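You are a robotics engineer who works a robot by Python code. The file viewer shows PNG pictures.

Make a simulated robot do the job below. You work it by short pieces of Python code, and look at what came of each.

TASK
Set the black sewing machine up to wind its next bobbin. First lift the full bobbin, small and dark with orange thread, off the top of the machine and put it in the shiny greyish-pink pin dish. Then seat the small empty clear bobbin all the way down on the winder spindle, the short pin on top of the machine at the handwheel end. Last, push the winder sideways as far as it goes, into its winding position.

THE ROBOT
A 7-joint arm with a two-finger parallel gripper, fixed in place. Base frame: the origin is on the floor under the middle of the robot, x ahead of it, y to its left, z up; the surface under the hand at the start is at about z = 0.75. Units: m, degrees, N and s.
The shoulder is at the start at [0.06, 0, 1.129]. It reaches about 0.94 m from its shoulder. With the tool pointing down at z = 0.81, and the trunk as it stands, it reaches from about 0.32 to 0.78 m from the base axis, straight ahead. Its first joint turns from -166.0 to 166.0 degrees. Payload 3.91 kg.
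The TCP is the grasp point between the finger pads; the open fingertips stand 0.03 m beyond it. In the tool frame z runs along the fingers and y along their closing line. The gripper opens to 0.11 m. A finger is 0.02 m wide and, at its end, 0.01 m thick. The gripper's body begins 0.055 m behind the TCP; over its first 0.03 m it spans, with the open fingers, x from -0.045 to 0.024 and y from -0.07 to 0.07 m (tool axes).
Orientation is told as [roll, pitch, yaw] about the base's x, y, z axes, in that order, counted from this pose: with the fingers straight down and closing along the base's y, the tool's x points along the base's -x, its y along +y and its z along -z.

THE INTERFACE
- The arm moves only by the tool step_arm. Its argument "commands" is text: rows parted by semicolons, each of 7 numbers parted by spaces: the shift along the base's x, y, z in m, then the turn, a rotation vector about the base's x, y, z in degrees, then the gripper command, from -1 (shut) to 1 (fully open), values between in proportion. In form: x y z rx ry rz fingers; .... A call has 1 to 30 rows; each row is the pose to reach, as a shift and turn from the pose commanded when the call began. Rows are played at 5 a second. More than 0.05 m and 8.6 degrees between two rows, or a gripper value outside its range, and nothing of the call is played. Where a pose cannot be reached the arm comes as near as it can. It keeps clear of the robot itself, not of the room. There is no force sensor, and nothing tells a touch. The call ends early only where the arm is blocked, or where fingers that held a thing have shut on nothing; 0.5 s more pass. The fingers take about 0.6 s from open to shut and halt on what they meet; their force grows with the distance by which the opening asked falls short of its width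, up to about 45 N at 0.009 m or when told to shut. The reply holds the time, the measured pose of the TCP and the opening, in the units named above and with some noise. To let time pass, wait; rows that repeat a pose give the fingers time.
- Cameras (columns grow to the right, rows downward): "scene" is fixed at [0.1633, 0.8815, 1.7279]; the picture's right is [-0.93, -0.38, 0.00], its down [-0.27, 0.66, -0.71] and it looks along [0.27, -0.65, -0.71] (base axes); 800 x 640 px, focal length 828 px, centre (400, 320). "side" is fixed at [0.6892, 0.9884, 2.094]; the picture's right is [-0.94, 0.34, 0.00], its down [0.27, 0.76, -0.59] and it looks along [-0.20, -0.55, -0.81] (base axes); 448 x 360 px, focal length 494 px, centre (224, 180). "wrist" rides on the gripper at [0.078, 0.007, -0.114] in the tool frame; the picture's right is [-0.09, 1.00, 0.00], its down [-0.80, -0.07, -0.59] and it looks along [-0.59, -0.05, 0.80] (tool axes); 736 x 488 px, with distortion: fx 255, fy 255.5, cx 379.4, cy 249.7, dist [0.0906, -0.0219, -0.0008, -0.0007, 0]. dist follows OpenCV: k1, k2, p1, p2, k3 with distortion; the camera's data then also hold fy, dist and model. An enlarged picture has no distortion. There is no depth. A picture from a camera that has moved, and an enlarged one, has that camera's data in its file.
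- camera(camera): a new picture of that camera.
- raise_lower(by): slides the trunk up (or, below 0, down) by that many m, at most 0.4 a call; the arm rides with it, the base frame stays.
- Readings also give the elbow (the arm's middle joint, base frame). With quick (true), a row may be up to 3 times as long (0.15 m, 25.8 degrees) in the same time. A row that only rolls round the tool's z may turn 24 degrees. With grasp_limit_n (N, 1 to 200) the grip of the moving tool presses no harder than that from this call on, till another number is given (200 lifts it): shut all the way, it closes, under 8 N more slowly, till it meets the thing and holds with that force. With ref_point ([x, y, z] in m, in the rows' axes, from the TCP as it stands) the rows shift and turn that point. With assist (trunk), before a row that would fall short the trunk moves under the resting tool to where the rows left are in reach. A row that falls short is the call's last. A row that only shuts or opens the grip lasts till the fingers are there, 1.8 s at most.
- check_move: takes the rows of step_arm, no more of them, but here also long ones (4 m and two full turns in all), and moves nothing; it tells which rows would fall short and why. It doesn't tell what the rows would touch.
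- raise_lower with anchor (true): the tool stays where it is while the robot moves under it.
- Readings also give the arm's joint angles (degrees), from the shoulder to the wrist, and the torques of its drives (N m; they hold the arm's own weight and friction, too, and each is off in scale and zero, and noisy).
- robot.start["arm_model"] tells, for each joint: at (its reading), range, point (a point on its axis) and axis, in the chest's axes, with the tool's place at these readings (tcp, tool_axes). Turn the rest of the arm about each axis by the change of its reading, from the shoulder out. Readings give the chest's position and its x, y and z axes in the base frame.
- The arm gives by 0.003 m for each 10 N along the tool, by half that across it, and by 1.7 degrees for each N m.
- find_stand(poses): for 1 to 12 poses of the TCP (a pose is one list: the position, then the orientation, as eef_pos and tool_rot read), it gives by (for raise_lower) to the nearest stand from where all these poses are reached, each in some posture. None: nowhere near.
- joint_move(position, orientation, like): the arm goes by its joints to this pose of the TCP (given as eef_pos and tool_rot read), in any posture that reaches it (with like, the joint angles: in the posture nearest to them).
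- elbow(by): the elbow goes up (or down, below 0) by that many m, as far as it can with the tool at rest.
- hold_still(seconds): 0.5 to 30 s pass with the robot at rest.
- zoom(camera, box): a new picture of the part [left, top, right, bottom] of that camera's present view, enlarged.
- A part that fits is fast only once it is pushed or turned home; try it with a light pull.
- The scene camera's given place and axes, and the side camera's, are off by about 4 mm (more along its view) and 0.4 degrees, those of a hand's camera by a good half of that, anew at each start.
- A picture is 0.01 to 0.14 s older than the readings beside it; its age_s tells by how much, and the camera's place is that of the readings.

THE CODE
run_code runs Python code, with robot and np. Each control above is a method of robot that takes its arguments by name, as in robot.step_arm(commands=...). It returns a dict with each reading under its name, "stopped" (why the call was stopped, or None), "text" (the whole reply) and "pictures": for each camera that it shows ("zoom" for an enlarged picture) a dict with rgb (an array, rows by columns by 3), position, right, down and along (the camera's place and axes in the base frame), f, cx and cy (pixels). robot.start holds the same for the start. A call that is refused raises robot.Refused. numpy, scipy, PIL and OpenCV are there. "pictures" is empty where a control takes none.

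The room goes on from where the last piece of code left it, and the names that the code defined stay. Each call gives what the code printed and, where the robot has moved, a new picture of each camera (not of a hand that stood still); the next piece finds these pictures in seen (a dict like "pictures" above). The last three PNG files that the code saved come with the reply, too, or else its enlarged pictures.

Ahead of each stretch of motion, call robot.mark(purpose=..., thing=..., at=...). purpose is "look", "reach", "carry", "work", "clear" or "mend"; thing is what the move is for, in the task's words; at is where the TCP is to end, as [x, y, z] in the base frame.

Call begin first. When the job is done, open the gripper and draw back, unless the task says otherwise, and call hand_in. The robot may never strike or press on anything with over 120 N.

Request:
begin()

```text
The code runs in /workdir/runs/start0.
clock: 0.0
eef_pos: [0.4664, 0.1399, 1.3039]
tool_rot: [0.0, 0.0, 0.0]
finger_gap: 0.1101
joint angles: [-9.1, 6.1, 11.0, 89.4, -1.2, 84.6, 20.2]
joint torques: [-0.34, -11.75, 0.16, -7.62, -0.01, 0.03, 0.02]
elbow: [0.1376, 0.0199, 1.5019]
trunk travel left (down, up): [-0.574, 0.036]
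chest position: [-0.0007, 0.0003, 1.1291]
chest axes: [[1.0, -0.0002, 0.0], [0.0002, 1.0, -0.0001], [0.0, 0.0001, 1.0]]
at 0 s; pictures: scene, wrist, side
```

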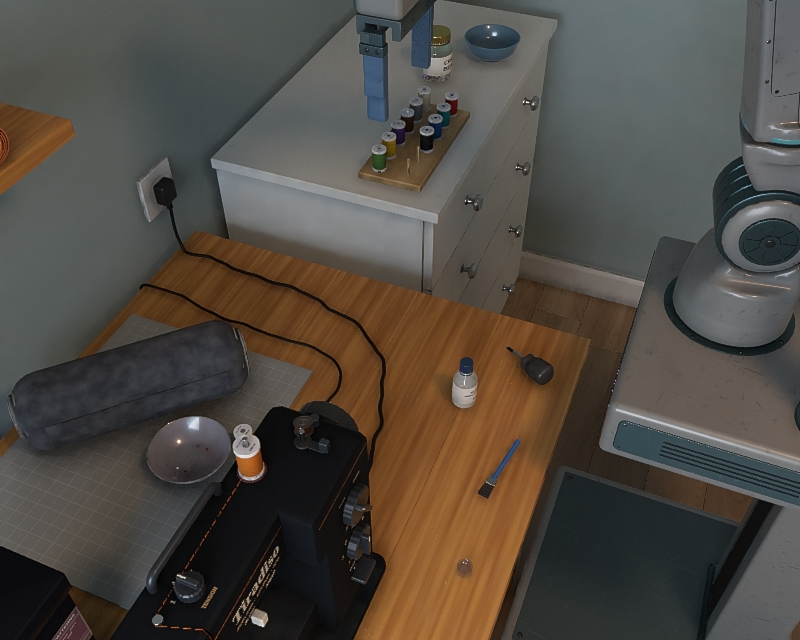

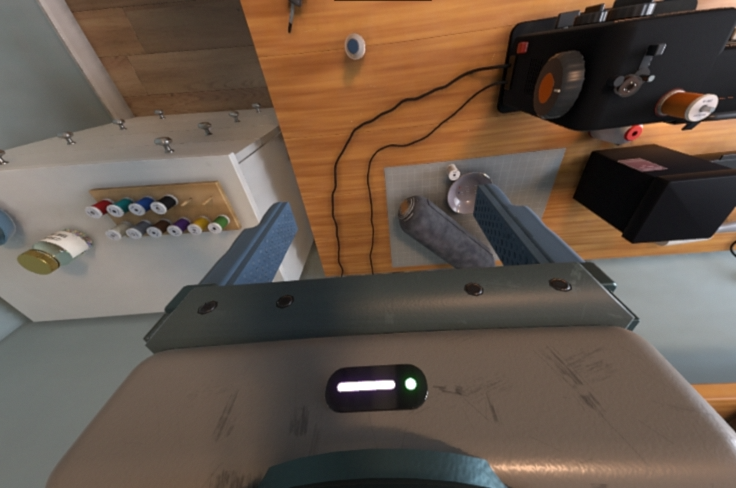

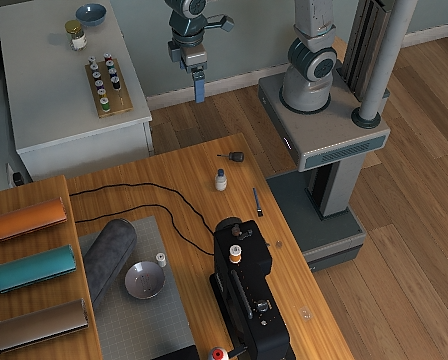

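```python
import numpy as np, cv2
from PIL import Image
print(robot.start.keys())
for k,p in robot.start['pictures'].items():
    print(k,{a:(b if a!='rgb' else b.shape) for a,b in p.items()})
print(robot.start['arm_model'])
Z={}
def zoom(cam,box,name):
    r=robot.zoom(camera=cam,box=box)
    p=r['pictures']['zoom']; Z[name]=p
    Image.fromarray(p['rgb']).save(name+'.png')
    print(name,{a:(b if a!='rgb' else b.shape) for a,b in p.items()})
    return p
zoom('scene',[250,390,370,486],'s_top')
zoom('wrist',[570,20,700,120],'w_top')
zoom('side',[205,205,280,265],'d_top')
```

```text
dict_keys(['stopped', 'text', 'clock', 'eef_pos', 'tool_rot', 'finger_gap', 'joint angles', 'joint torques', 'elbow', 'trunk travel left (down, up)', 'chest position', 'chest axes', 'pictures', 'arm_model'])
scene {'position': array([0.1633, 0.8815, 1.7279]), 'right': array([-0.9264, -0.3766,  0.    ]), 'down': array([-0.267 ,  0.6568, -0.7052]), 'along': array([ 0.2656, -0.6533, -0.709 ]), 'f': 828.5, 'cx': 400.0, 'cy': 320.0, 'age_s': 0.033, 'rgb': (640, 800, 3)}
wrist {'position': array([0.3885, 0.1466, 1.4155]), 'right': array([8.98e-02, 9.96e-01, 4.00e-04]), 'down': array([ 0.8012, -0.0725,  0.5939]), 'along': array([ 0.5916, -0.0531, -0.8045]), 'f': 255.0, 'cx': 379.4, 'cy': 249.7, 'fy': 255.5, 'dist': array([ 0.0906, -0.0219, -0.0008, -0.0007,  0.    ]), 'model': 'radial', 'age_s': 0.047, 'rgb': (488, 736, 3)}
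side {'position': array([0.6892, 0.9884, 2.094 ]), 'right': array([-0.9416,  0.3367,  0.    ]), 'down': array([ 0.273 ,  0.7633, -0.5855]), 'along': array([-0.1972, -0.5513, -0.8107]), 'f': 494.5, 'cx': 224.0, 'cy': 180.0, 'age_s': 0.015, 'rgb': (360, 448, 3)}
{'at': [-9.15, 6.1, 10.96, 89.41, -1.15, 84.59, 20.19], 'range': [[-164.0, 164.0], [-84.0, 118.0], [-147.0, 147.0], [2.0, 147.0], [-164.0, 164.0], [-115.0, 115.0], [-172.0, 172.0]], 'point': [[0.06, -0.0001, -0.1599], [0.06, -0.0001, 0.0001], [0.0719, 0.0018, 0.1134], [0.1351, 0.0192, 0.374], [0.2434, 0.0581, 0.4011], [0.4658, 0.1398, 0.3787], [0.4658, 0.1398, 0.3087]], 'axis': [[0.0, 0.0001, -1.0], [-0.159, 0.9873, 0.0001], [0.1049, 0.0168, 0.9943], [-0.3427, 0.9392, 0.0203], [0.9346, 0.3431, -0.094], [-0.3446, 0.9388, 0.0003], [0.0001, 0.0003, -1.0]], 'slides': [False, False, False, False, False, False, False], 'tcp': [0.4659, 0.1399, 0.1737], 'tool_axes': [[-1.0, 0.0005, -0.0001], [0.0005, 1.0, 0.0003], [0.0001, 0.0003, -1.0]]}
s_top {'position': array([0.1633, 0.8815, 1.7279]), 'right': array([-0.9264, -0.3766,  0.    ]), 'down': array([-0.267 ,  0.6568, -0.7052]), 'along': array([ 0.2656, -0.6533, -0.709 ]), 'f': 5523.4, 'cx': 1000.0, 'cy': -466.7, 'age_s': 0.033, 'rgb': (640, 800, 3)}
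w_top {'position': array([0.3885, 0.1466, 1.4155]), 'right': array([8.98e-02, 9.96e-01, 4.00e-04]), 'down': array([ 0.8012, -0.0725,  0.5939]), 'along': array([ 0.5916, -0.0531, -0.8045]), 'f': 1321.4, 'cx': -856.3, 'cy': 1102.0, 'age_s': 0.047, 'rgb': (486, 736, 3)}
d_top {'position': array([0.6892, 0.9884, 2.094 ]), 'right': array([-0.9416,  0.3367,  0.    ]), 'down': array([ 0.273 ,  0.7633, -0.5855]), 'along': array([-0.1972, -0.5513, -0.8107]), 'f': 2954.1, 'cx': 113.5, 'cy': -148.5, 'age_s': 0.015, 'rgb': (360, 448, 3)}
at 0 s; pictures: s_top.png, w_top.png, d_top.png
```

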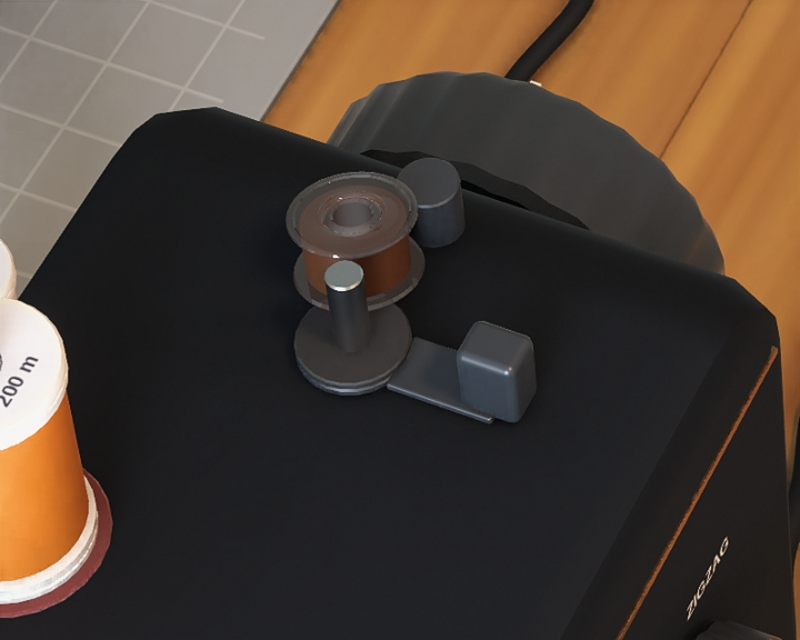

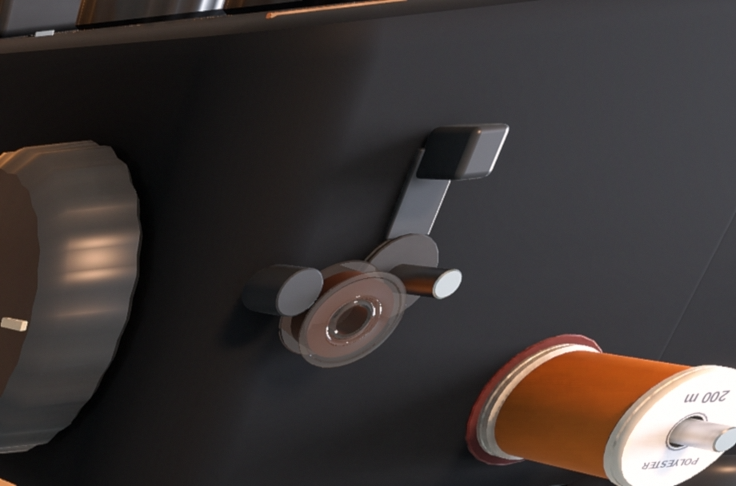

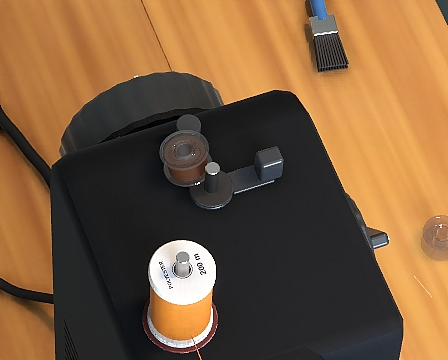

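```python
zoom('scene',[430,540,500,596],'s_emp')
zoom('side',[255,222,335,330],'d_emp')
zoom('scene',[130,395,280,515],'s_dish')
```

```text
s_emp {'position': array([0.1633, 0.8815, 1.7279]), 'right': array([-0.9264, -0.3766,  0.    ]), 'down': array([-0.267 ,  0.6568, -0.7052]), 'along': array([ 0.2656, -0.6533, -0.709 ]), 'f': 9468.6, 'cx': -342.9, 'cy': -2514.3, 'age_s': 0.033, 'rgb': (640, 800, 3)}
d_emp {'position': array([0.6892, 0.9884, 2.094 ]), 'right': array([-0.9416,  0.3367,  0.    ]), 'down': array([ 0.273 ,  0.7633, -0.5855]), 'along': array([-0.1972, -0.5513, -0.8107]), 'f': 1648.5, 'cx': -12.7, 'cy': -140.0, 'age_s': 0.015, 'rgb': (360, 448, 3)}
s_dish {'position': array([0.1633, 0.8815, 1.7279]), 'right': array([-0.9264, -0.3766,  0.    ]), 'down': array([-0.267 ,  0.6568, -0.7052]), 'along': array([ 0.2656, -0.6533, -0.709 ]), 'f': 4418.7, 'cx': 1440.0, 'cy': -400.0, 'age_s': 0.033, 'rgb': (640, 800, 3)}
at 0 s; pictures: s_emp.png, d_emp.png, s_dish.png
```

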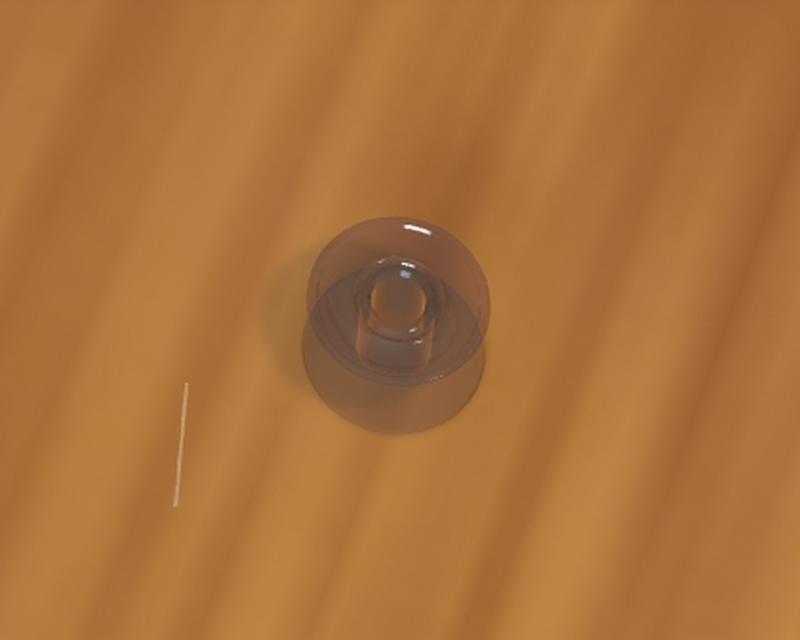

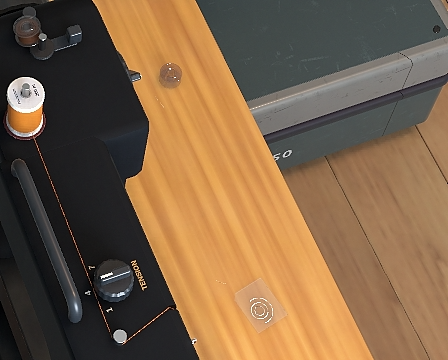

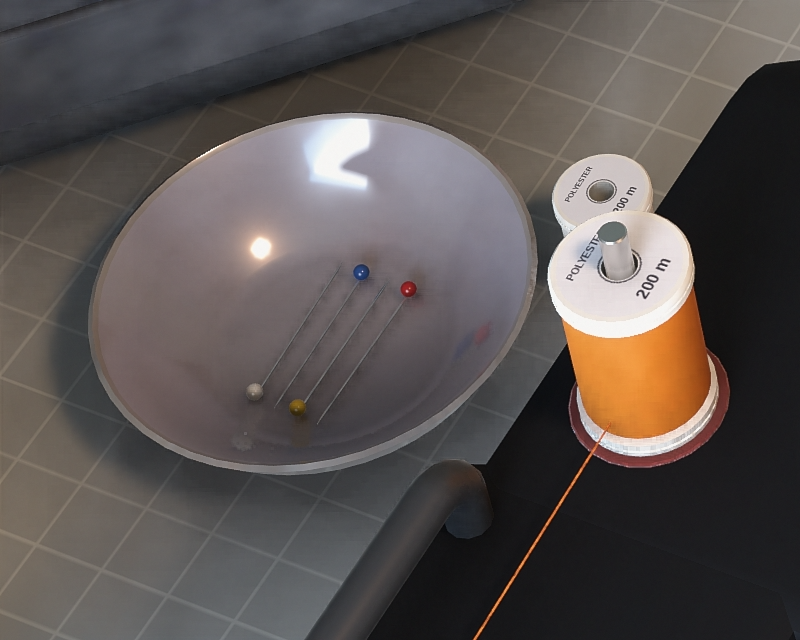

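```python
def ray(p,u,v):
    x=(u-p['cx'])/p['f']; y=(v-p['cy'])/p.get('fy',p['f'])
    if 'dist' in p and p['dist'] is not None:
        K=np.array([[p['f'],0,p['cx']],[0,p['fy'],p['cy']],[0,0,1]])
        x,y=cv2.undistortPoints(np.array([[[u,v]]],float),K,np.array(p['dist']))[0,0]
    d=p['right']*x+p['down']*y+p['along']
    return np.array(p['position']),d/np.linalg.norm(d)
def tri(*obs):
    A=np.zeros((3,3));b=np.zeros(3);R=[]
    for n,u,v in obs:
        o,d=ray(Z[n] if isinstance(n,str) else n,u,v);M=np.eye(3)-np.outer(d,d);A+=M;b+=M@o;R.append((o,M))
    X=np.linalg.solve(A,b)
    return X.round(4),[round(np.linalg.norm(M@(X-o))*1000,1) for o,M in R]
def onz(n,u,v,z):
    o,d=ray(Z[n] if isinstance(n,str) else n,u,v);return o+d*(z-o[2])/d[2]
def proj(n,X):
    p=Z[n] if isinstance(n,str) else n
    X=np.atleast_2d(X)-p['position'];c=np.stack([X@p['right'],X@p['down'],X@p['along']],1)
    if 'dist' in p:
        K=np.array([[p['f'],0,p['cx']],[0,p['fy'],p['cy']],[0,0,1]])
        return cv2.projectPoints(c,np.zeros(3),np.zeros(3),K,np.array(p['dist']))[0][:,0]
    return np.stack([p['cx']+p['f']*c[:,0]/c[:,2],p['cy']+p['f']*c[:,1]/c[:,2]],1)
for k,p in robot.start['pictures'].items(): Z[k+'0']=p
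print('pin top',tri(('s_top',344,275),('w_top',447,283),('d_top',212,168)))
print('pin top',tri(('s_top',344,275),('w_top',447,283)))
print('full top',tri(('s_top',352,213),('w_top',353,319),('d_top',184,150)))
print('stop top',tri(('s_top',429,181),('w_top',300,291),('d_top',189,123)))
print('knob top',tri(('s_top',496,346),('w_top',488,150),('d_top',269,156)))
print('spool pin top',tri(('s_dish',612,233),('w_top',727,438),('d_top',182,258)))
print('emp top',tri(('s_emp',398,299),('d_emp',171,73)))
print('dish',tri(('scene0',189,450),('side0',145,280),('wrist0',470,194)))
zoom('side',[115,245,178,305],'d_dish')
zoom('wrist',[425,150,515,225],'w_dish')
zoom('scene',[140,380,440,620],'s_mach')
```

```text
pin top (array([0.4483, 0.4449, 1.0548]), [np.float64(0.8), np.float64(3.6), np.float64(4.1)])
pin top (array([0.4461, 0.4462, 1.0556]), [np.float64(1.3), np.float64(1.3)])
full top (array([0.4548, 0.4304, 1.0496]), [np.float64(0.7), np.float64(3.6), np.float64(4.1)])
stop top (array([0.448 , 0.4178, 1.0463]), [np.float64(1.0), np.float64(3.4), np.float64(4.0)])
knob top (array([0.4232, 0.445 , 1.0502]), [np.float64(1.0), np.float64(3.7), np.float64(4.4)])
spool pin top (array([0.4804, 0.4949, 1.0878]), [np.float64(0.4), np.float64(4.0), np.float64(4.2)])
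emp top (array([0.2845, 0.3598, 0.7485]), [np.float64(1.5), np.float64(1.5)])
dish (array([0.697 , 0.3557, 0.7818]), [np.float64(2.8), np.float64(5.4), np.float64(3.2)])
d_dish {'position': array([0.6892, 0.9884, 2.094 ]), 'right': array([-0.9416,  0.3367,  0.    ]), 'down': array([ 0.273 ,  0.7633, -0.5855]), 'along': array([-0.1972, -0.5513, -0.8107]), 'f': 2967.3, 'cx': 689.0, 'cy': -390.0, 'age_s': 0.015, 'rgb': (360, 448, 3)}
w_dish {'position': array([0.3885, 0.1466, 1.4155]), 'right': array([8.98e-02, 9.96e-01, 4.00e-04]), 'down': array([ 0.8012, -0.0725,  0.5939]), 'along': array([ 0.5916, -0.0531, -0.8045]), 'f': 1678.0, 'cx': -216.0, 'cy': 644.4, 'age_s': 0.047, 'rgb': (486, 736, 3)}
s_mach {'position': array([0.1633, 0.8815, 1.7279]), 'right': array([-0.9264, -0.3766,  0.    ]), 'down': array([-0.267 ,  0.6568, -0.7052]), 'along': array([ 0.2656, -0.6533, -0.709 ]), 'f': 2209.3, 'cx': 693.3, 'cy': -160.0, 'age_s': 0.033, 'rgb': (640, 800, 3)}
at 0 s; pictures: d_dish.png, w_dish.png, s_mach.png
```

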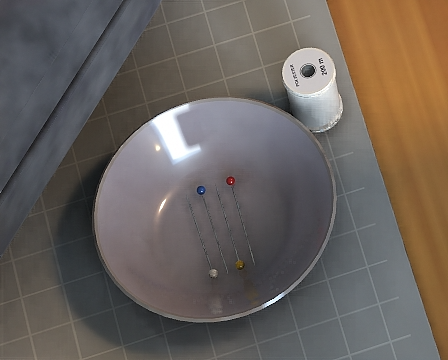

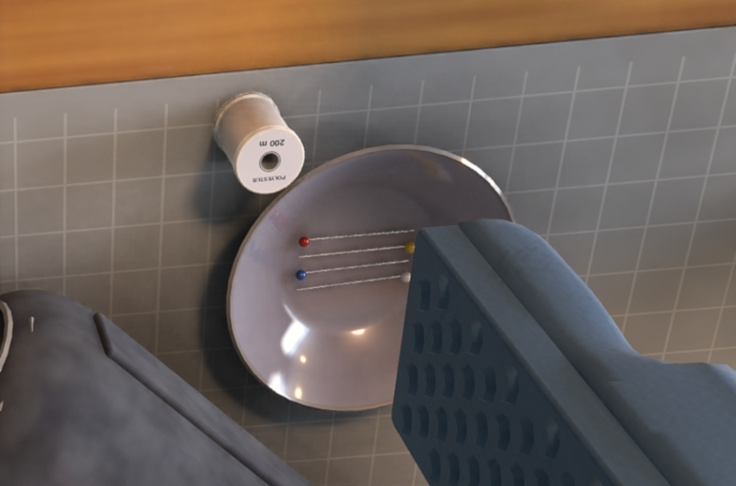

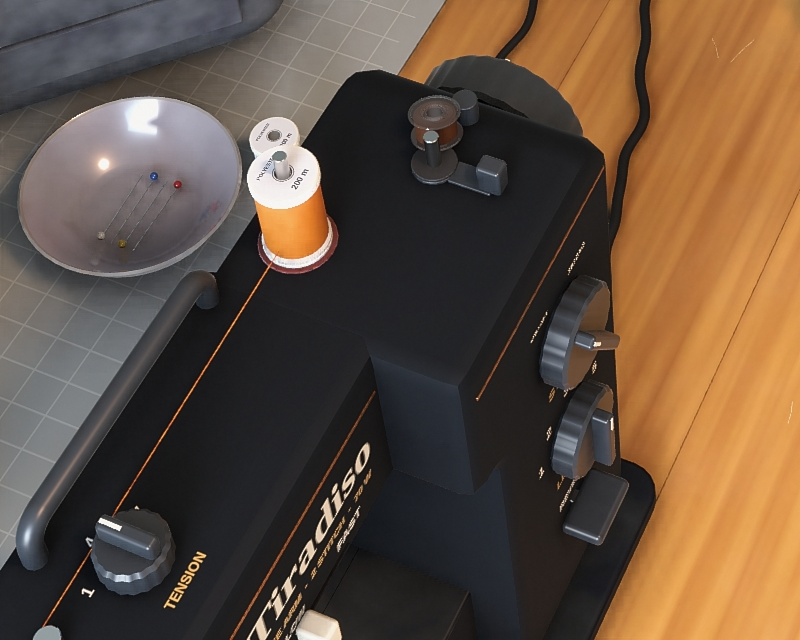

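```python
zoom('scene',[325,0,485,128],'s_fing')
zoom('side',[165,55,240,115],'d_fing')
zoom('wrist',[180,130,600,330],'w_fing')
```

```text
s_fing {'position': array([0.1633, 0.8815, 1.7279]), 'right': array([-0.9264, -0.3766,  0.    ]), 'down': array([-0.267 ,  0.6568, -0.7052]), 'along': array([ 0.2656, -0.6533, -0.709 ]), 'f': 4142.5, 'cx': 375.0, 'cy': 1600.0, 'age_s': 0.033, 'rgb': (640, 800, 3)}
d_fing {'position': array([0.6892, 0.9884, 2.094 ]), 'right': array([-0.9416,  0.3367,  0.    ]), 'down': array([ 0.273 ,  0.7633, -0.5855]), 'along': array([-0.1972, -0.5513, -0.8107]), 'f': 2954.1, 'cx': 352.4, 'cy': 747.5, 'age_s': 0.015, 'rgb': (360, 448, 3)}
w_fing {'position': array([0.3885, 0.1466, 1.4155]), 'right': array([8.98e-02, 9.96e-01, 4.00e-04]), 'down': array([ 0.8012, -0.0725,  0.5939]), 'along': array([ 0.5916, -0.0531, -0.8045]), 'f': 468.4, 'cx': 350.1, 'cy': 277.7, 'age_s': 0.047, 'rgb': (486, 736, 3)}
at 0 s; pictures: s_fing.png, d_fing.png, w_fing.png
```

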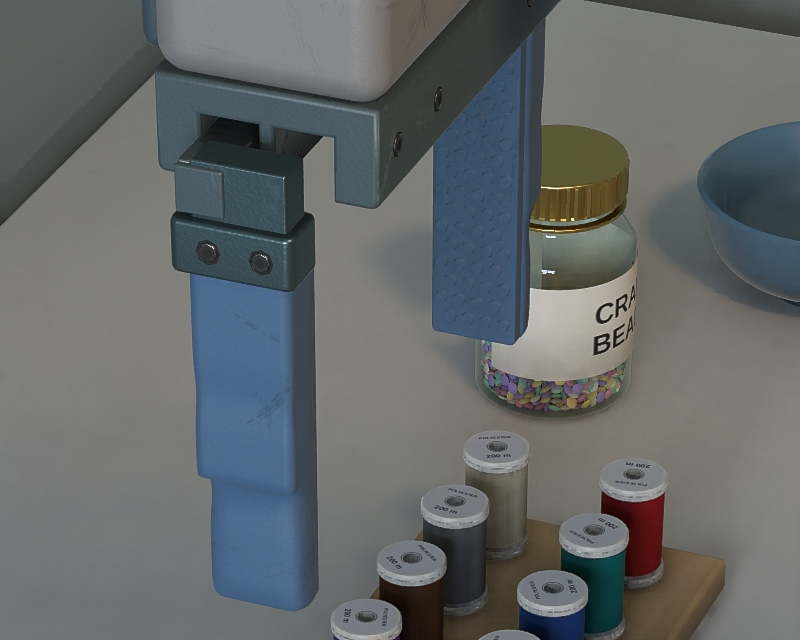

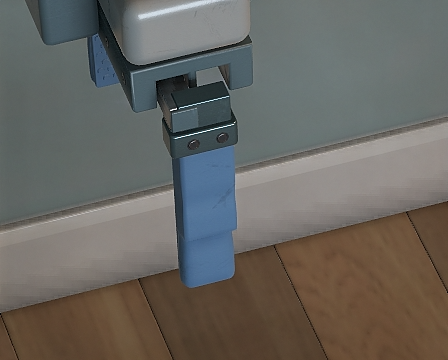

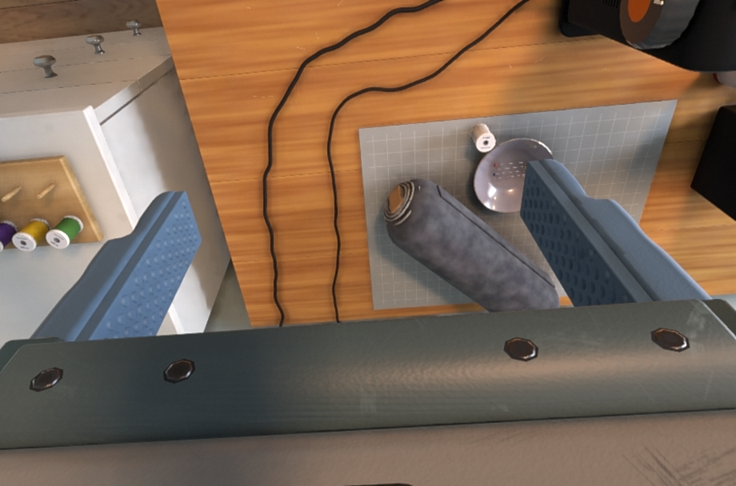

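```python
T=np.array(robot.start['eef_pos'])
for sy in(-1,1):
  for sx in (-1,1):
    for off in (0,0.01):
      X=T+[sx*.01,sy*(.055+off),-.03]
      print(sx,sy,off,[proj(n,X)[0].round(1) for n in('s_fing','d_fing','w_fing')])
zoom('wrist',[235,185,325,245],'w_fL')
zoom('wrist',[440,172,530,232],'w_fR')
zoom('wrist',[600,35,690,105],'w_top2')
```

```text
-1 -1 0 [array([503.2, 333.6]), array([144.7,  80.3]), array([185.2, 202.6])]
-1 -1 0.01 [array([519.1, 313.1]), array([137.4,  64.8]), array([156.2, 205. ])]
1 -1 0 [array([419.5, 316.9]), array([97.8, 91.5]), array([201.7, 252.2])]
1 -1 0.01 [array([435.9, 296.7]), array([90.8, 75.9]), array([174.6, 254.3])]
-1 1 0 [array([311.7, 579.1]), array([229. , 261.1]), array([517.5, 175.1])]
-1 1 0.01 [array([292.7, 603.5]), array([237.1, 278.5]), array([549. , 172.5])]
1 1 0 [array([222.2, 559.5]), array([179.9, 273.5]), array([510.5, 228.5])]
1 1 0.01 [array([202.6, 583.6]), array([187.8, 291. ]), array([539.7, 226.2])]
w_fL {'position': array([0.3885, 0.1466, 1.4155]), 'right': array([8.98e-02, 9.96e-01, 4.00e-04]), 'down': array([ 0.8012, -0.0725,  0.5939]), 'along': array([ 0.5916, -0.0531, -0.8045]), 'f': 2089.4, 'cx': 1164.7, 'cy': 523.5, 'age_s': 0.047, 'rgb': (486, 736, 3)}
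w_fR {'position': array([0.3885, 0.1466, 1.4155]), 'right': array([8.98e-02, 9.96e-01, 4.00e-04]), 'down': array([ 0.8012, -0.0725,  0.5939]), 'along': array([ 0.5916, -0.0531, -0.8045]), 'f': 2086.6, 'cx': -477.0, 'cy': 626.1, 'age_s': 0.047, 'rgb': (486, 736, 3)}
w_top2 {'position': array([0.3885, 0.1466, 1.4155]), 'right': array([8.98e-02, 9.96e-01, 4.00e-04]), 'down': array([ 0.8012, -0.0725,  0.5939]), 'along': array([ 0.5916, -0.0531, -0.8045]), 'f': 1888.5, 'cx': -1449.4, 'cy': 1468.8, 'age_s': 0.047, 'rgb': (486, 736, 3)}
at 0 s; pictures: w_fL.png, w_fR.png, w_top2.png
```

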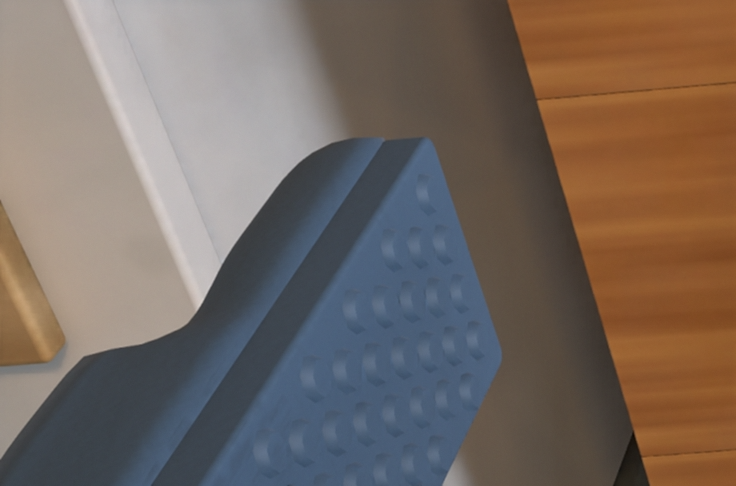

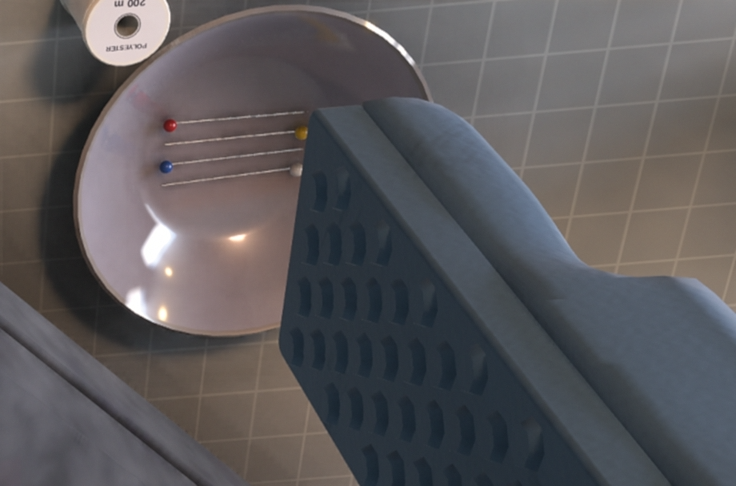

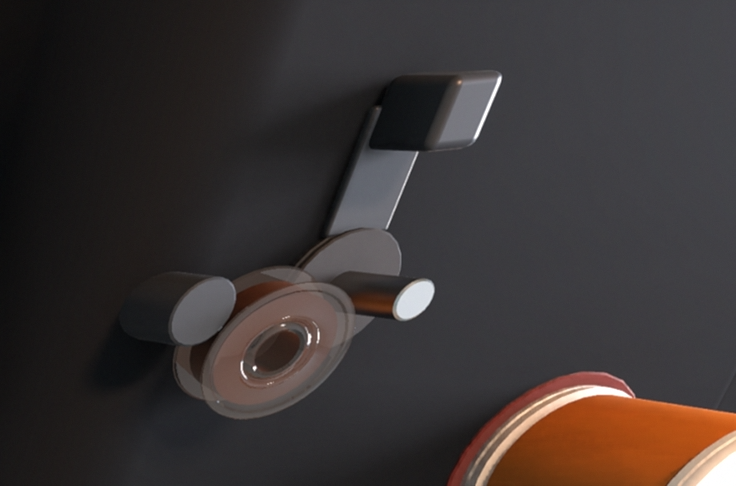

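```python
zoom('scene',[350,75,490,187],'s_sp')
zoom('side',[70,50,145,115],'d_sp')
zoom('wrist',[75,165,245,260],'w_sp')
```

```text
s_sp {'position': array([0.1633, 0.8815, 1.7279]), 'right': array([-0.9264, -0.3766,  0.    ]), 'down': array([-0.267 ,  0.6568, -0.7052]), 'along': array([ 0.2656, -0.6533, -0.709 ]), 'f': 4734.3, 'cx': 285.7, 'cy': 1400.0, 'age_s': 0.033, 'rgb': (640, 800, 3)}
d_sp {'position': array([0.6892, 0.9884, 2.094 ]), 'right': array([-0.9416,  0.3367,  0.    ]), 'down': array([ 0.273 ,  0.7633, -0.5855]), 'along': array([-0.1972, -0.5513, -0.8107]), 'f': 2739.0, 'cx': 869.2, 'cy': 720.0, 'age_s': 0.015, 'rgb': (360, 448, 3)}
w_sp {'position': array([0.3885, 0.1466, 1.4155]), 'right': array([8.98e-02, 9.96e-01, 4.00e-04]), 'down': array([ 0.8012, -0.0725,  0.5939]), 'along': array([ 0.5916, -0.0531, -0.8045]), 'f': 1238.6, 'cx': 1368.7, 'cy': 417.6, 'age_s': 0.047, 'rgb': (486, 736, 3)}
at 0 s; pictures: s_sp.png, d_sp.png, w_sp.png
```

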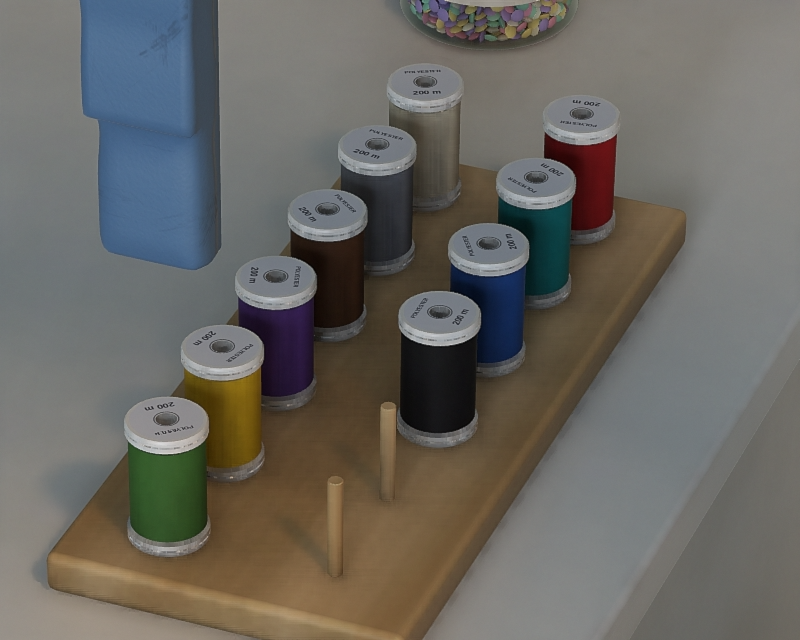

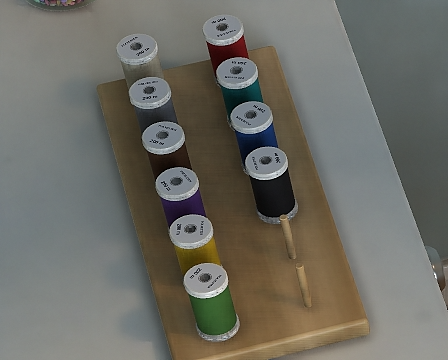

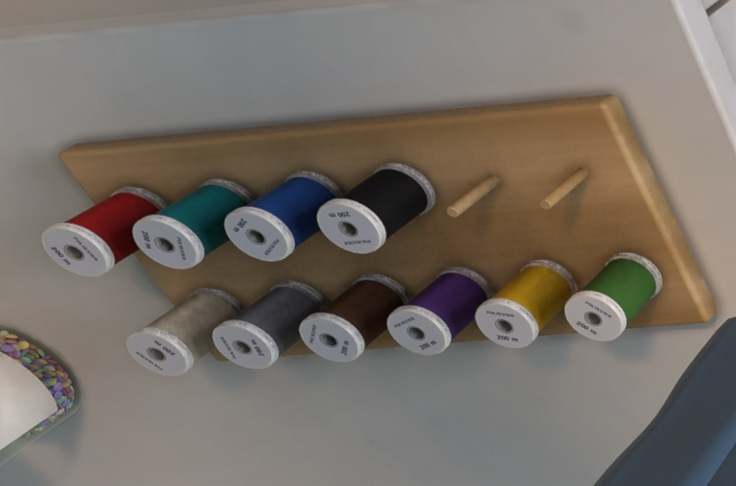

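```python
zoom('scene',[435,325,565,429],'s_bo')
zoom('side',[190,140,265,200],'d_bo')
zoom('wrist',[275,0,385,73],'w_bo')
```

```text
s_bo {'position': array([0.1633, 0.8815, 1.7279]), 'right': array([-0.9264, -0.3766,  0.    ]), 'down': array([-0.267 ,  0.6568, -0.7052]), 'along': array([ 0.2656, -0.6533, -0.709 ]), 'f': 5098.5, 'cx': -215.4, 'cy': -30.8, 'age_s': 0.033, 'rgb': (640, 800, 3)}
d_bo {'position': array([0.6892, 0.9884, 2.094 ]), 'right': array([-0.9416,  0.3367,  0.    ]), 'down': array([ 0.273 ,  0.7633, -0.5855]), 'along': array([-0.1972, -0.5513, -0.8107]), 'f': 2954.1, 'cx': 203.1, 'cy': 239.7, 'age_s': 0.015, 'rgb': (360, 448, 3)}
w_bo {'position': array([0.3885, 0.1466, 1.4155]), 'right': array([8.98e-02, 9.96e-01, 4.00e-04]), 'down': array([ 0.8012, -0.0725,  0.5939]), 'along': array([ 0.5916, -0.0531, -0.8045]), 'f': 1787.0, 'cx': 697.6, 'cy': 1640.2, 'age_s': 0.047, 'rgb': (486, 736, 3)}
at 0 s; pictures: s_bo.png, d_bo.png, w_bo.png
```

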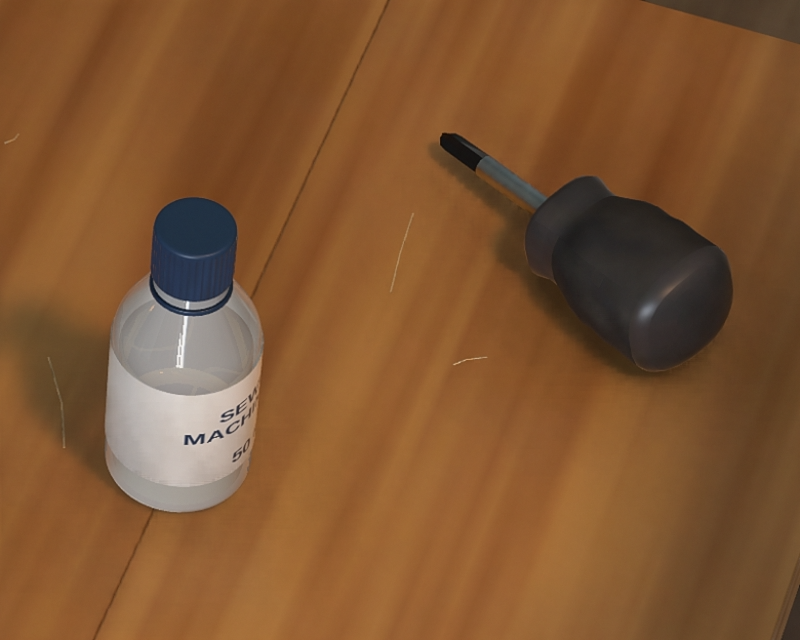

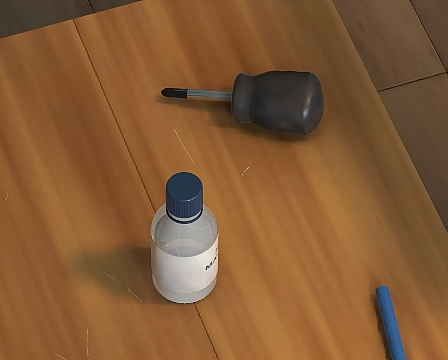

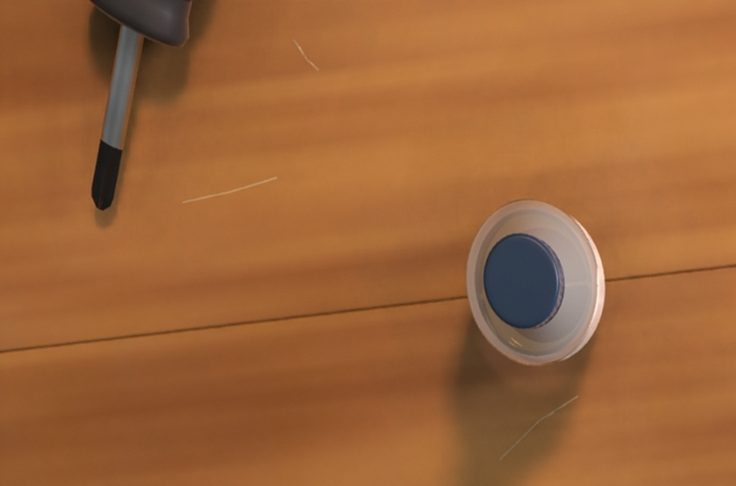

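```python
from scipy.optimize import least_squares
from scipy.spatial.transform import Rotation as Rot
OBS={
'pin':[('s_top',344,275),('w_top2',414,299),('d_top',212,168)],
'full':[('s_top',352,213),('w_top2',278,350),('d_top',184,150)],
'stop':[('s_top',429,182),('w_top2',203,311),('d_top',189,124)],
'spoolpin':[('s_dish',612,233),('w_top',727,438),('d_top',182,258)],
'red':[('s_dish',408.5,289),('w_fR',170,125),('d_dish',230.5,181)],
'blue':[('s_dish',361,272),('w_fR',166,167),('d_dish',201,190)],
'yel':[('s_dish',297,408),('d_dish',240,264.5)],
'whi':[('s_dish',254.5,392),('d_dish',213.5,273)],
'wspool':[('s_dish',601,191),('w_dish',270,161),('d_dish',308,71)],
'g':[('s_sp',166,419),('d_sp',204,278),('w_sp',593,319)],
'r':[('s_sp',581,115),('d_sp',223,27),('w_sp',74,253)],
'be':[('s_sp',425,82),('d_sp',136,47),('w_sp',156,354)],
'bk':[('s_sp',439,312),('d_sp',266,161),('w_sp',348,229)],
'cap':[('s_bo',195,227),('d_bo',184,187),('w_bo',521,281)],
'scr1':[('s_bo',413,213),('d_bo',174,128),('w_bo',183,202)],
'scr2':[('s_bo',391,292),('d_bo',194,164),('w_bo',277,178)],
'scr3':[('s_bo',487,357),('d_bo',249,167),('w_bo',294,40)],
'scr4':[('s_bo',453,365),('d_bo',242,176),('w_bo',318,70)],
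'scr5':[('s_bo',49,357),('d_bo',105,272),('w_bo',500,460)],
'scr6':[('s_bo',64,448),('d_bo',142,299),('w_bo',578,396)],
'emp':[('s_emp',398,300),('d_emp',171,73)],
}
# finger pad tip corners: (picture,u,v,tcp,R,gap,sx(tool),sy(tool))
R0=np.diag([-1.,1,-1])
def Rtool(rpy): return Rot.from_euler('xyz',rpy,degrees=True).as_matrix()@R0
T0=np.array(robot.start['eef_pos'])
FING=[('w_fL',432,137,T0,R0,.11,1,-1),('w_fL',503,355,T0,R0,.11,-1,-1),('w_fR',312,108,T0,R0,.11,1,1),('w_fR',278,347,T0,R0,.11,-1,1),
('s_fing',432,331,T0,R0,.11,-1,-1),('s_fing',516,346,T0,R0,.11,1,-1)]
def camk(n): return {'s':0,'d':1,'w':2}[n[0]] if n[:4]!='side' else 1
C=np.zeros((3,6))
def corr(n,Cc=None):
    Cc=C if Cc is None else Cc
    p=dict(Z[n]);c=Cc[camk(n)]
    M=np.stack([p['right'],p['down'],p['along']],1)
    p['position']=p['position']+M@c[:3]
    M=M@Rot.from_rotvec(c[3:]).as_matrix()
    p['right'],p['down'],p['along']=M.T
    return p
def BA(verbose=True):
    global C,P,FG
    names=list(OBS)
    x0=np.concatenate([C.ravel(),[0.01,0.03,0]]+[tri(*OBS[k])[0] for k in names])
    def res(x,show=False):
        Cc=x[:18].reshape(3,6);w,L,g=x[18:21];r=[];cache={}
        def cc(n):
            if n not in cache: cache[n]=corr(n,Cc)
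            return cache[n]
        for i,s in enumerate([1,1,.6]):
            r+=list(Cc[i,:3]/(np.array([.003,.003,.005])*s))+list(Cc[i,3:]/(np.radians(.3)*s))
        r+=[(w-.01)/.001,(L-.03)/.003,g/.001]
        for j,k in enumerate(names):
            X=x[21+3*j:24+3*j];e=[(proj(cc(n),X)[0]-[u,v]) for n,u,v in OBS[k]]
            if show: print(k,X.round(4),np.round(e,1).tolist())
            r+=list(np.ravel(e)/1.2)
        for n,u,v,T,R,gap,sx,sy in FING:
            e=proj(cc(n),T+R@[sx*w,sy*(gap/2+g),L])[0]-[u,v]
            if show: print(n,e.round(1))
            r+=list(e/3)
        return np.array(r)
    s=least_squares(res,x0,x_scale=1e-3)
    C=s.x[:18].reshape(3,6);FG=s.x[18:21];P={k:s.x[21+3*j:24+3*j] for j,k in enumerate(names)}
    sd=np.sqrt(np.diag(np.linalg.inv(s.jac.T@s.jac)))
    print('cost',s.cost,'\nC',np.c_[C[:,:3]*1000,np.degrees(C[:,3:])].round(2),'FG',FG.round(4),sd[18:24].round(4))
    if verbose: res(s.x,True)
BA()
```

```text
cost 15.070937481847036 
C [[ 1.95  3.45  0.85  0.31 -0.22 -0.11]
 [ 0.81 -1.73  1.22 -0.13  0.07 -0.24]
 [-1.22  3.52  2.88  0.11 -0.13  0.09]] FG [0.0097 0.0315 0.0009] [0.0001 0.0018 0.0004 0.0009 0.0012 0.002 ]
pin [0.4496 0.4445 1.0542] [[-0.1, -0.0], [-0.0, -0.1], [-0.0, 0.1]]
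full [0.4561 0.4299 1.0488] [[0.6, 0.4], [0.2, 0.7], [-0.1, -0.4]]
stop [0.4495 0.4175 1.0453] [[-0.2, -0.2], [-0.0, -0.4], [-0.6, 0.3]]
spoolpin [0.4815 0.4945 1.087 ] [[0.2, 0.3], [0.0, 0.7], [0.5, -0.4]]
red [0.6873 0.3325 0.7599] [[-0.3, 0.1], [-0.1, -0.0], [0.3, -0.4]]
blue [0.702  0.3325 0.76  ] [[-0.3, -0.1], [-0.1, -0.3], [0.1, -0.1]]
yel [0.6939 0.3763 0.7598] [[0.1, -0.2], [0.1, 0.4]]
whi [0.7069 0.3763 0.76  ] [[0.1, -0.2], [0.1, 0.4]]
wspool [0.6376 0.3065 0.7958] [[0.0, 0.2], [0.0, 0.3], [0.1, -0.3]]
g [ 0.6674 -0.2497  0.9155] [[-0.2, 0.2], [0.3, -0.1], [-0.3, 0.2]]
r [ 0.611  -0.4682  0.9162] [[0.4, -0.6], [-0.4, 0.6], [0.3, -0.3]]
be [ 0.6671 -0.4689  0.9157] [[0.1, 0.4], [0.2, -0.4], [0.0, 0.6]]
bk [ 0.6111 -0.3366  0.9164] [[0.3, 0.1], [-0.2, -0.5], [0.4, 0.2]]
cap [0.3795 0.1003 0.8371] [[0.5, 0.3], [0.2, -0.8], [0.3, 0.6]]
scr1 [ 0.3502 -0.0011  0.7515] [[0.0, -0.1], [0.1, 0.4], [-0.1, 0.0]]
scr2 [0.3474 0.0271 0.7514] [[-0.7, 0.0], [1.1, 0.1], [-0.5, -0.1]]
scr3 [0.3185 0.0387 0.7511] [[-0.9, 0.3], [0.6, -0.7], [-0.4, -0.3]]
scr4 [0.3254 0.0441 0.7511] [[0.5, -0.3], [-0.5, 0.7], [0.2, 0.0]]
scr5 [0.4203 0.0806 0.7514] [[-0.3, 0.2], [-1.6, -0.8], [0.2, -0.9]]
scr6 [0.4065 0.1067 0.7515] [[0.3, -0.8], [0.0, 1.9], [-0.1, -0.2]]
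emp [0.2856 0.3666 0.7628] [[-0.0, 0.0], [-0.1, -0.3]]
w_fL [-0.6 -0.8]
w_fL [0.8 1.6]
w_fR [-0.9 -0.2]
w_fR [ 0.4 -1.4]
s_fing [ 0.1 -1.5]
s_fing [-3.1 -0.5]
at 0 s; pictures: none, as the robot has not moved
```

```python
def circ(c,r,z=None,n=60):
    a=np.linspace(0,2*np.pi,n);z=c[2] if z is None else z
    return np.c_[c[0]+r*np.cos(a),c[1]+r*np.sin(a),np.full(n,z)]
def overlay(n,curves,name=None,col=(0,255,0)):
    im=Z[n]['rgb'].copy();p=corr(n)
    for c in curves:
        q=(proj(p,c)*16).astype(np.int32)
        cv2.polylines(im,[q],False,col,1,cv2.LINE_AA,4)
    Image.fromarray(im).save((name or n+'_o')+'.png')
def ctri(*obs): return tri(*[(corr(n),u,v) for n,u,v in obs])
print('knob top',ctri(('s_top',496,346),('w_top2',470,110),('d_top',269,156)))
print('disc',ctri(('s_top',352,343),('d_top',212,187)))
print('arm corner',ctri(('s_top',491,420),('d_top',275,181)))
pin,full,stop=P['pin'],P['full'],P['stop']
zt=1.0372
kn=np.array([.4246,.4445,1.0495])
def rect(c,a,b,z): return np.array([[c[0]+i*a,c[1]+j*b,z] for i,j in[(1,1),(1,-1),(-1,-1),(-1,1),(1,1)]])
cur=[circ(pin,.003),circ(pin,.003,1.0412),circ(pin,.009,1.0412),circ(full,.01025),circ(full,.01025,zt),circ(stop,.005),circ(stop,.005,zt),rect(kn,.005,.005,kn[2]),rect(kn,.005,.005,1.039)]
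overlay('s_top',cur);overlay('w_top2',cur)
e=P['emp'];overlay('s_emp',[circ(e,.01025),circ(e,.0031),circ(e,.01025,.7513)])
```

```text
knob top (array([0.4245, 0.4446, 1.0495]), [np.float64(0.3), np.float64(0.1), np.float64(0.2)])
disc (array([0.4492, 0.4451, 1.0387]), [np.float64(0.4), np.float64(0.4)])
arm corner (array([0.4235, 0.4498, 1.0374]), [np.float64(0.1), np.float64(0.1)])
at 0 s; pictures: s_top_o.png, w_top2_o.png, s_emp_o.png
```

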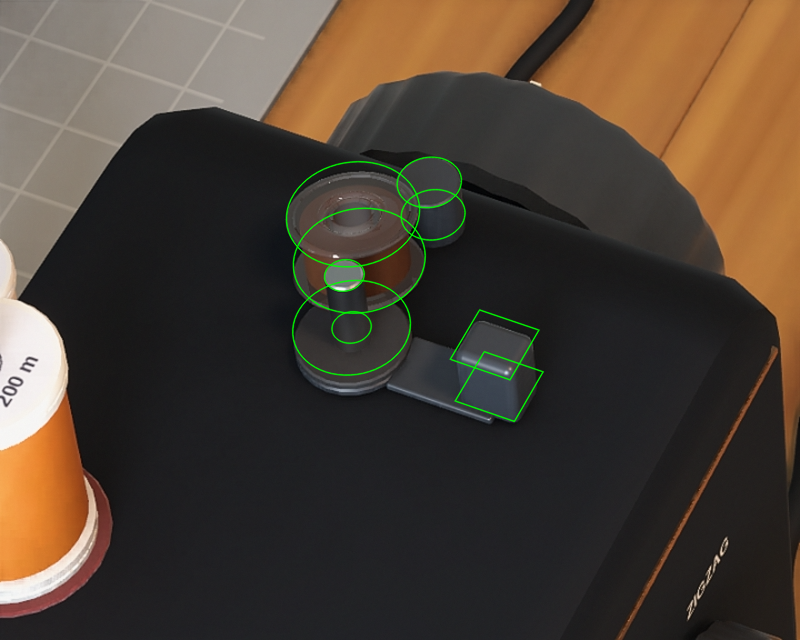

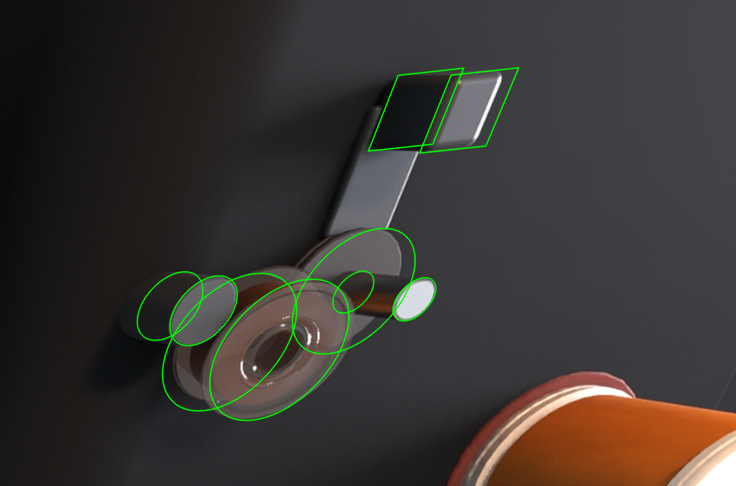

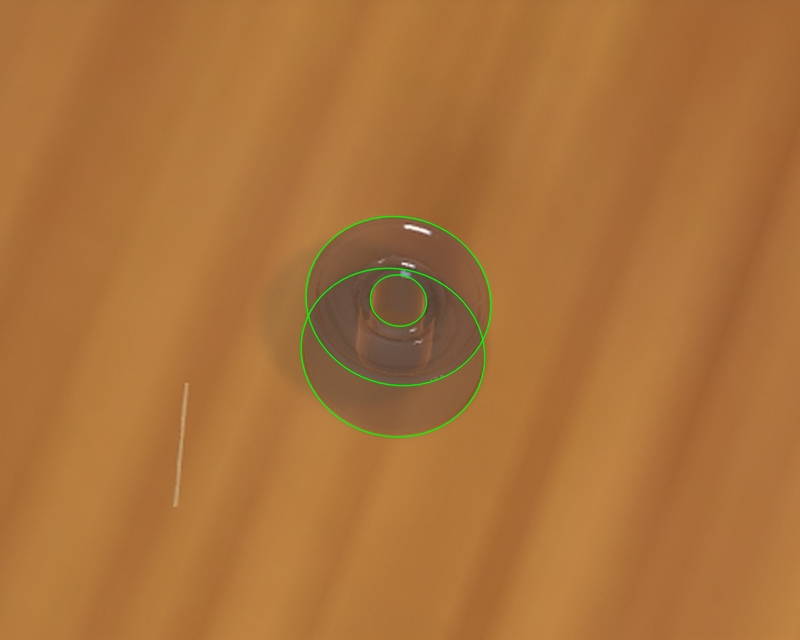

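```python
zoom('scene',[280,406,340,454],'s_top3')
zoom('wrist',[608,62,660,102],'w_top3')
zoom('side',[226,219,258,245],'d_top3')
```

```text
s_top3 {'position': array([0.1633, 0.8815, 1.7279]), 'right': array([-0.9264, -0.3766,  0.    ]), 'down': array([-0.267 ,  0.6568, -0.7052]), 'along': array([ 0.2656, -0.6533, -0.709 ]), 'f': 11046.7, 'cx': 1600.0, 'cy': -1146.7, 'age_s': 0.033, 'rgb': (640, 800, 3)}
w_top3 {'position': array([0.3885, 0.1466, 1.4155]), 'right': array([8.98e-02, 9.96e-01, 4.00e-04]), 'down': array([ 0.8012, -0.0725,  0.5939]), 'along': array([ 0.5916, -0.0531, -0.8045]), 'f': 3280.8, 'cx': -2671.9, 'cy': 2237.7, 'age_s': 0.047, 'rgb': (486, 736, 3)}
d_top3 {'position': array([0.6892, 0.9884, 2.094 ]), 'right': array([-0.9416,  0.3367,  0.    ]), 'down': array([ 0.273 ,  0.7633, -0.5855]), 'along': array([-0.1972, -0.5513, -0.8107]), 'f': 6847.6, 'cx': -25.2, 'cy': -540.0, 'age_s': 0.015, 'rgb': (360, 448, 3)}
at 0 s; pictures: s_top3.png, w_top3.png, d_top3.png
```

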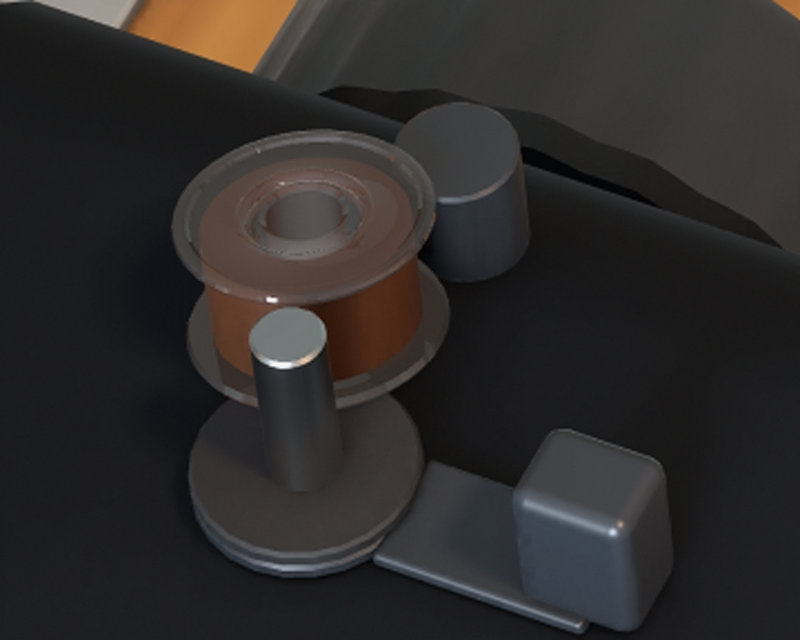

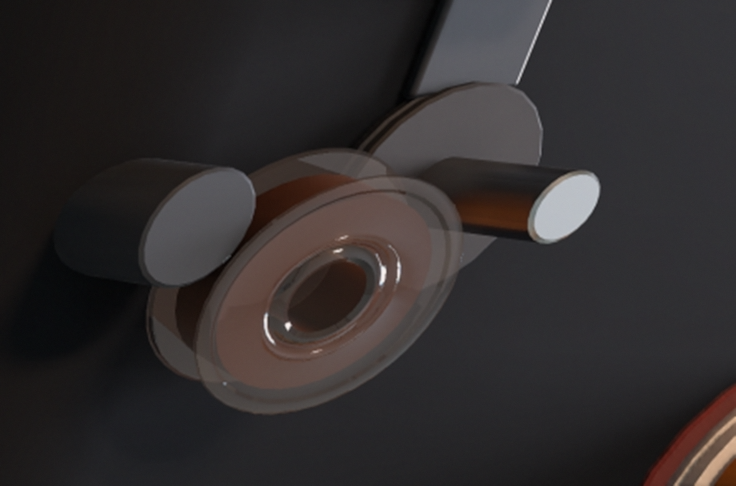

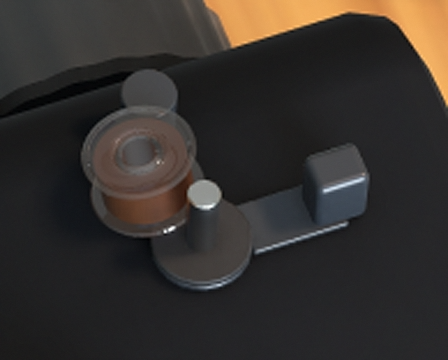

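```python
def circ3(c,n,r,N=60):
    n=np.array(n,float);n/=np.linalg.norm(n);u=np.cross(n,[0,1,0]);u/=np.linalg.norm(u);v=np.cross(n,u)
    a=np.linspace(0,2*np.pi,N);return c+r*(np.outer(np.cos(a),u)+np.outer(np.sin(a),v))
def rimres(n,pts,c,nr,r):
    p=corr(n);out=[]
    for u,v in pts:
        o,d=ray(p,u,v);X=o+d*((c-o)@nr)/(d@nr);out.append(np.linalg.norm(X-c)-r)
    return out
top={'s_top3':[(172,230),(320,129),(436,205),(275,304),(200,170),(400,148),(400,265),(200,280)],
     'w_top3':[(196,355),(258,414),(463,235),(385,176),(370,375),(440,305),(250,238)],
     'd_top3':[(81,157),(138,104),(197,152),(140,201)]}
bot={'s_top3':[(188,335),(451,310),(345,408),(230,395),(420,368)],'w_top3':[(146,315),(335,148),(175,371)],'d_top3':[(90,195),(145,237)]}
def f(x):
    nr=np.array([x[3],x[4],1]);nr/=np.linalg.norm(nr);r=[]
    for n in top: r+=rimres(n,top[n],x[:3],nr,x[5])+rimres(n,bot[n],x[:3]-nr*x[6],nr,x[5])
    return np.array(r)*1000
s=least_squares(f,[*P['full'],0,0,.01,.011],x_scale=[.001]*3+[.1,.1,.001,.001]);print(s.x.round(4),s.fun.std())
fb=s.x;fn=np.array([fb[3],fb[4],1]);fn/=np.linalg.norm(fn);fc=fb[:3]-fn*fb[6]/2;print('centre',fc,'tilt',np.degrees(np.arccos(fn[2])),np.degrees(np.arctan2(fn[1],fn[0])))
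cur=[circ3(fb[:3],fn,fb[5]),circ3(fb[:3]-fn*fb[6],fn,fb[5]),circ(pin,.003),circ(pin,.009,1.0385),circ(stop,.005),circ(stop,.005,1.0352)]
overlay('s_top3',cur);overlay('w_top3',cur)
for yaw in (-90,-45,0,45,90,135):
    print(yaw,robot.find_stand(poses=[[.456,.431,1.07,0,0,yaw],[.456,.431,1.15,0,0,yaw]])['text'][:150])
    print('  dish',robot.find_stand(poses=[[.697,.355,.795,0,0,yaw]])['text'][:150])
    print('  emp',robot.find_stand(poses=[[.2856,.3666,.783,0,0,yaw]])['text'][:150])
```

```text
[ 0.4562  0.43    1.0486  0.1197 -0.1612  0.0102  0.0109] 0.17339268534411703
centre [0.45554803 0.43084742 1.04325362] tilt 11.35336062831081 -53.418464758245584
-90 by: 0.0
  dish by: None
  emp by: 0.0
-45 by: 0.0
  dish by: None
  emp by: 0.0
0 by: 0.0
  dish by: None
  emp by: 0.0
45 by: 0.0
  dish by: None
  emp by: 0.0
90 by: 0.0
  dish by: None
  emp by: 0.0
135 by: 0.0
  dish by: None
  emp by: 0.0
at 0 s; pictures: scene, wrist, side, s_top3_o.png, w_top3_o.png
```

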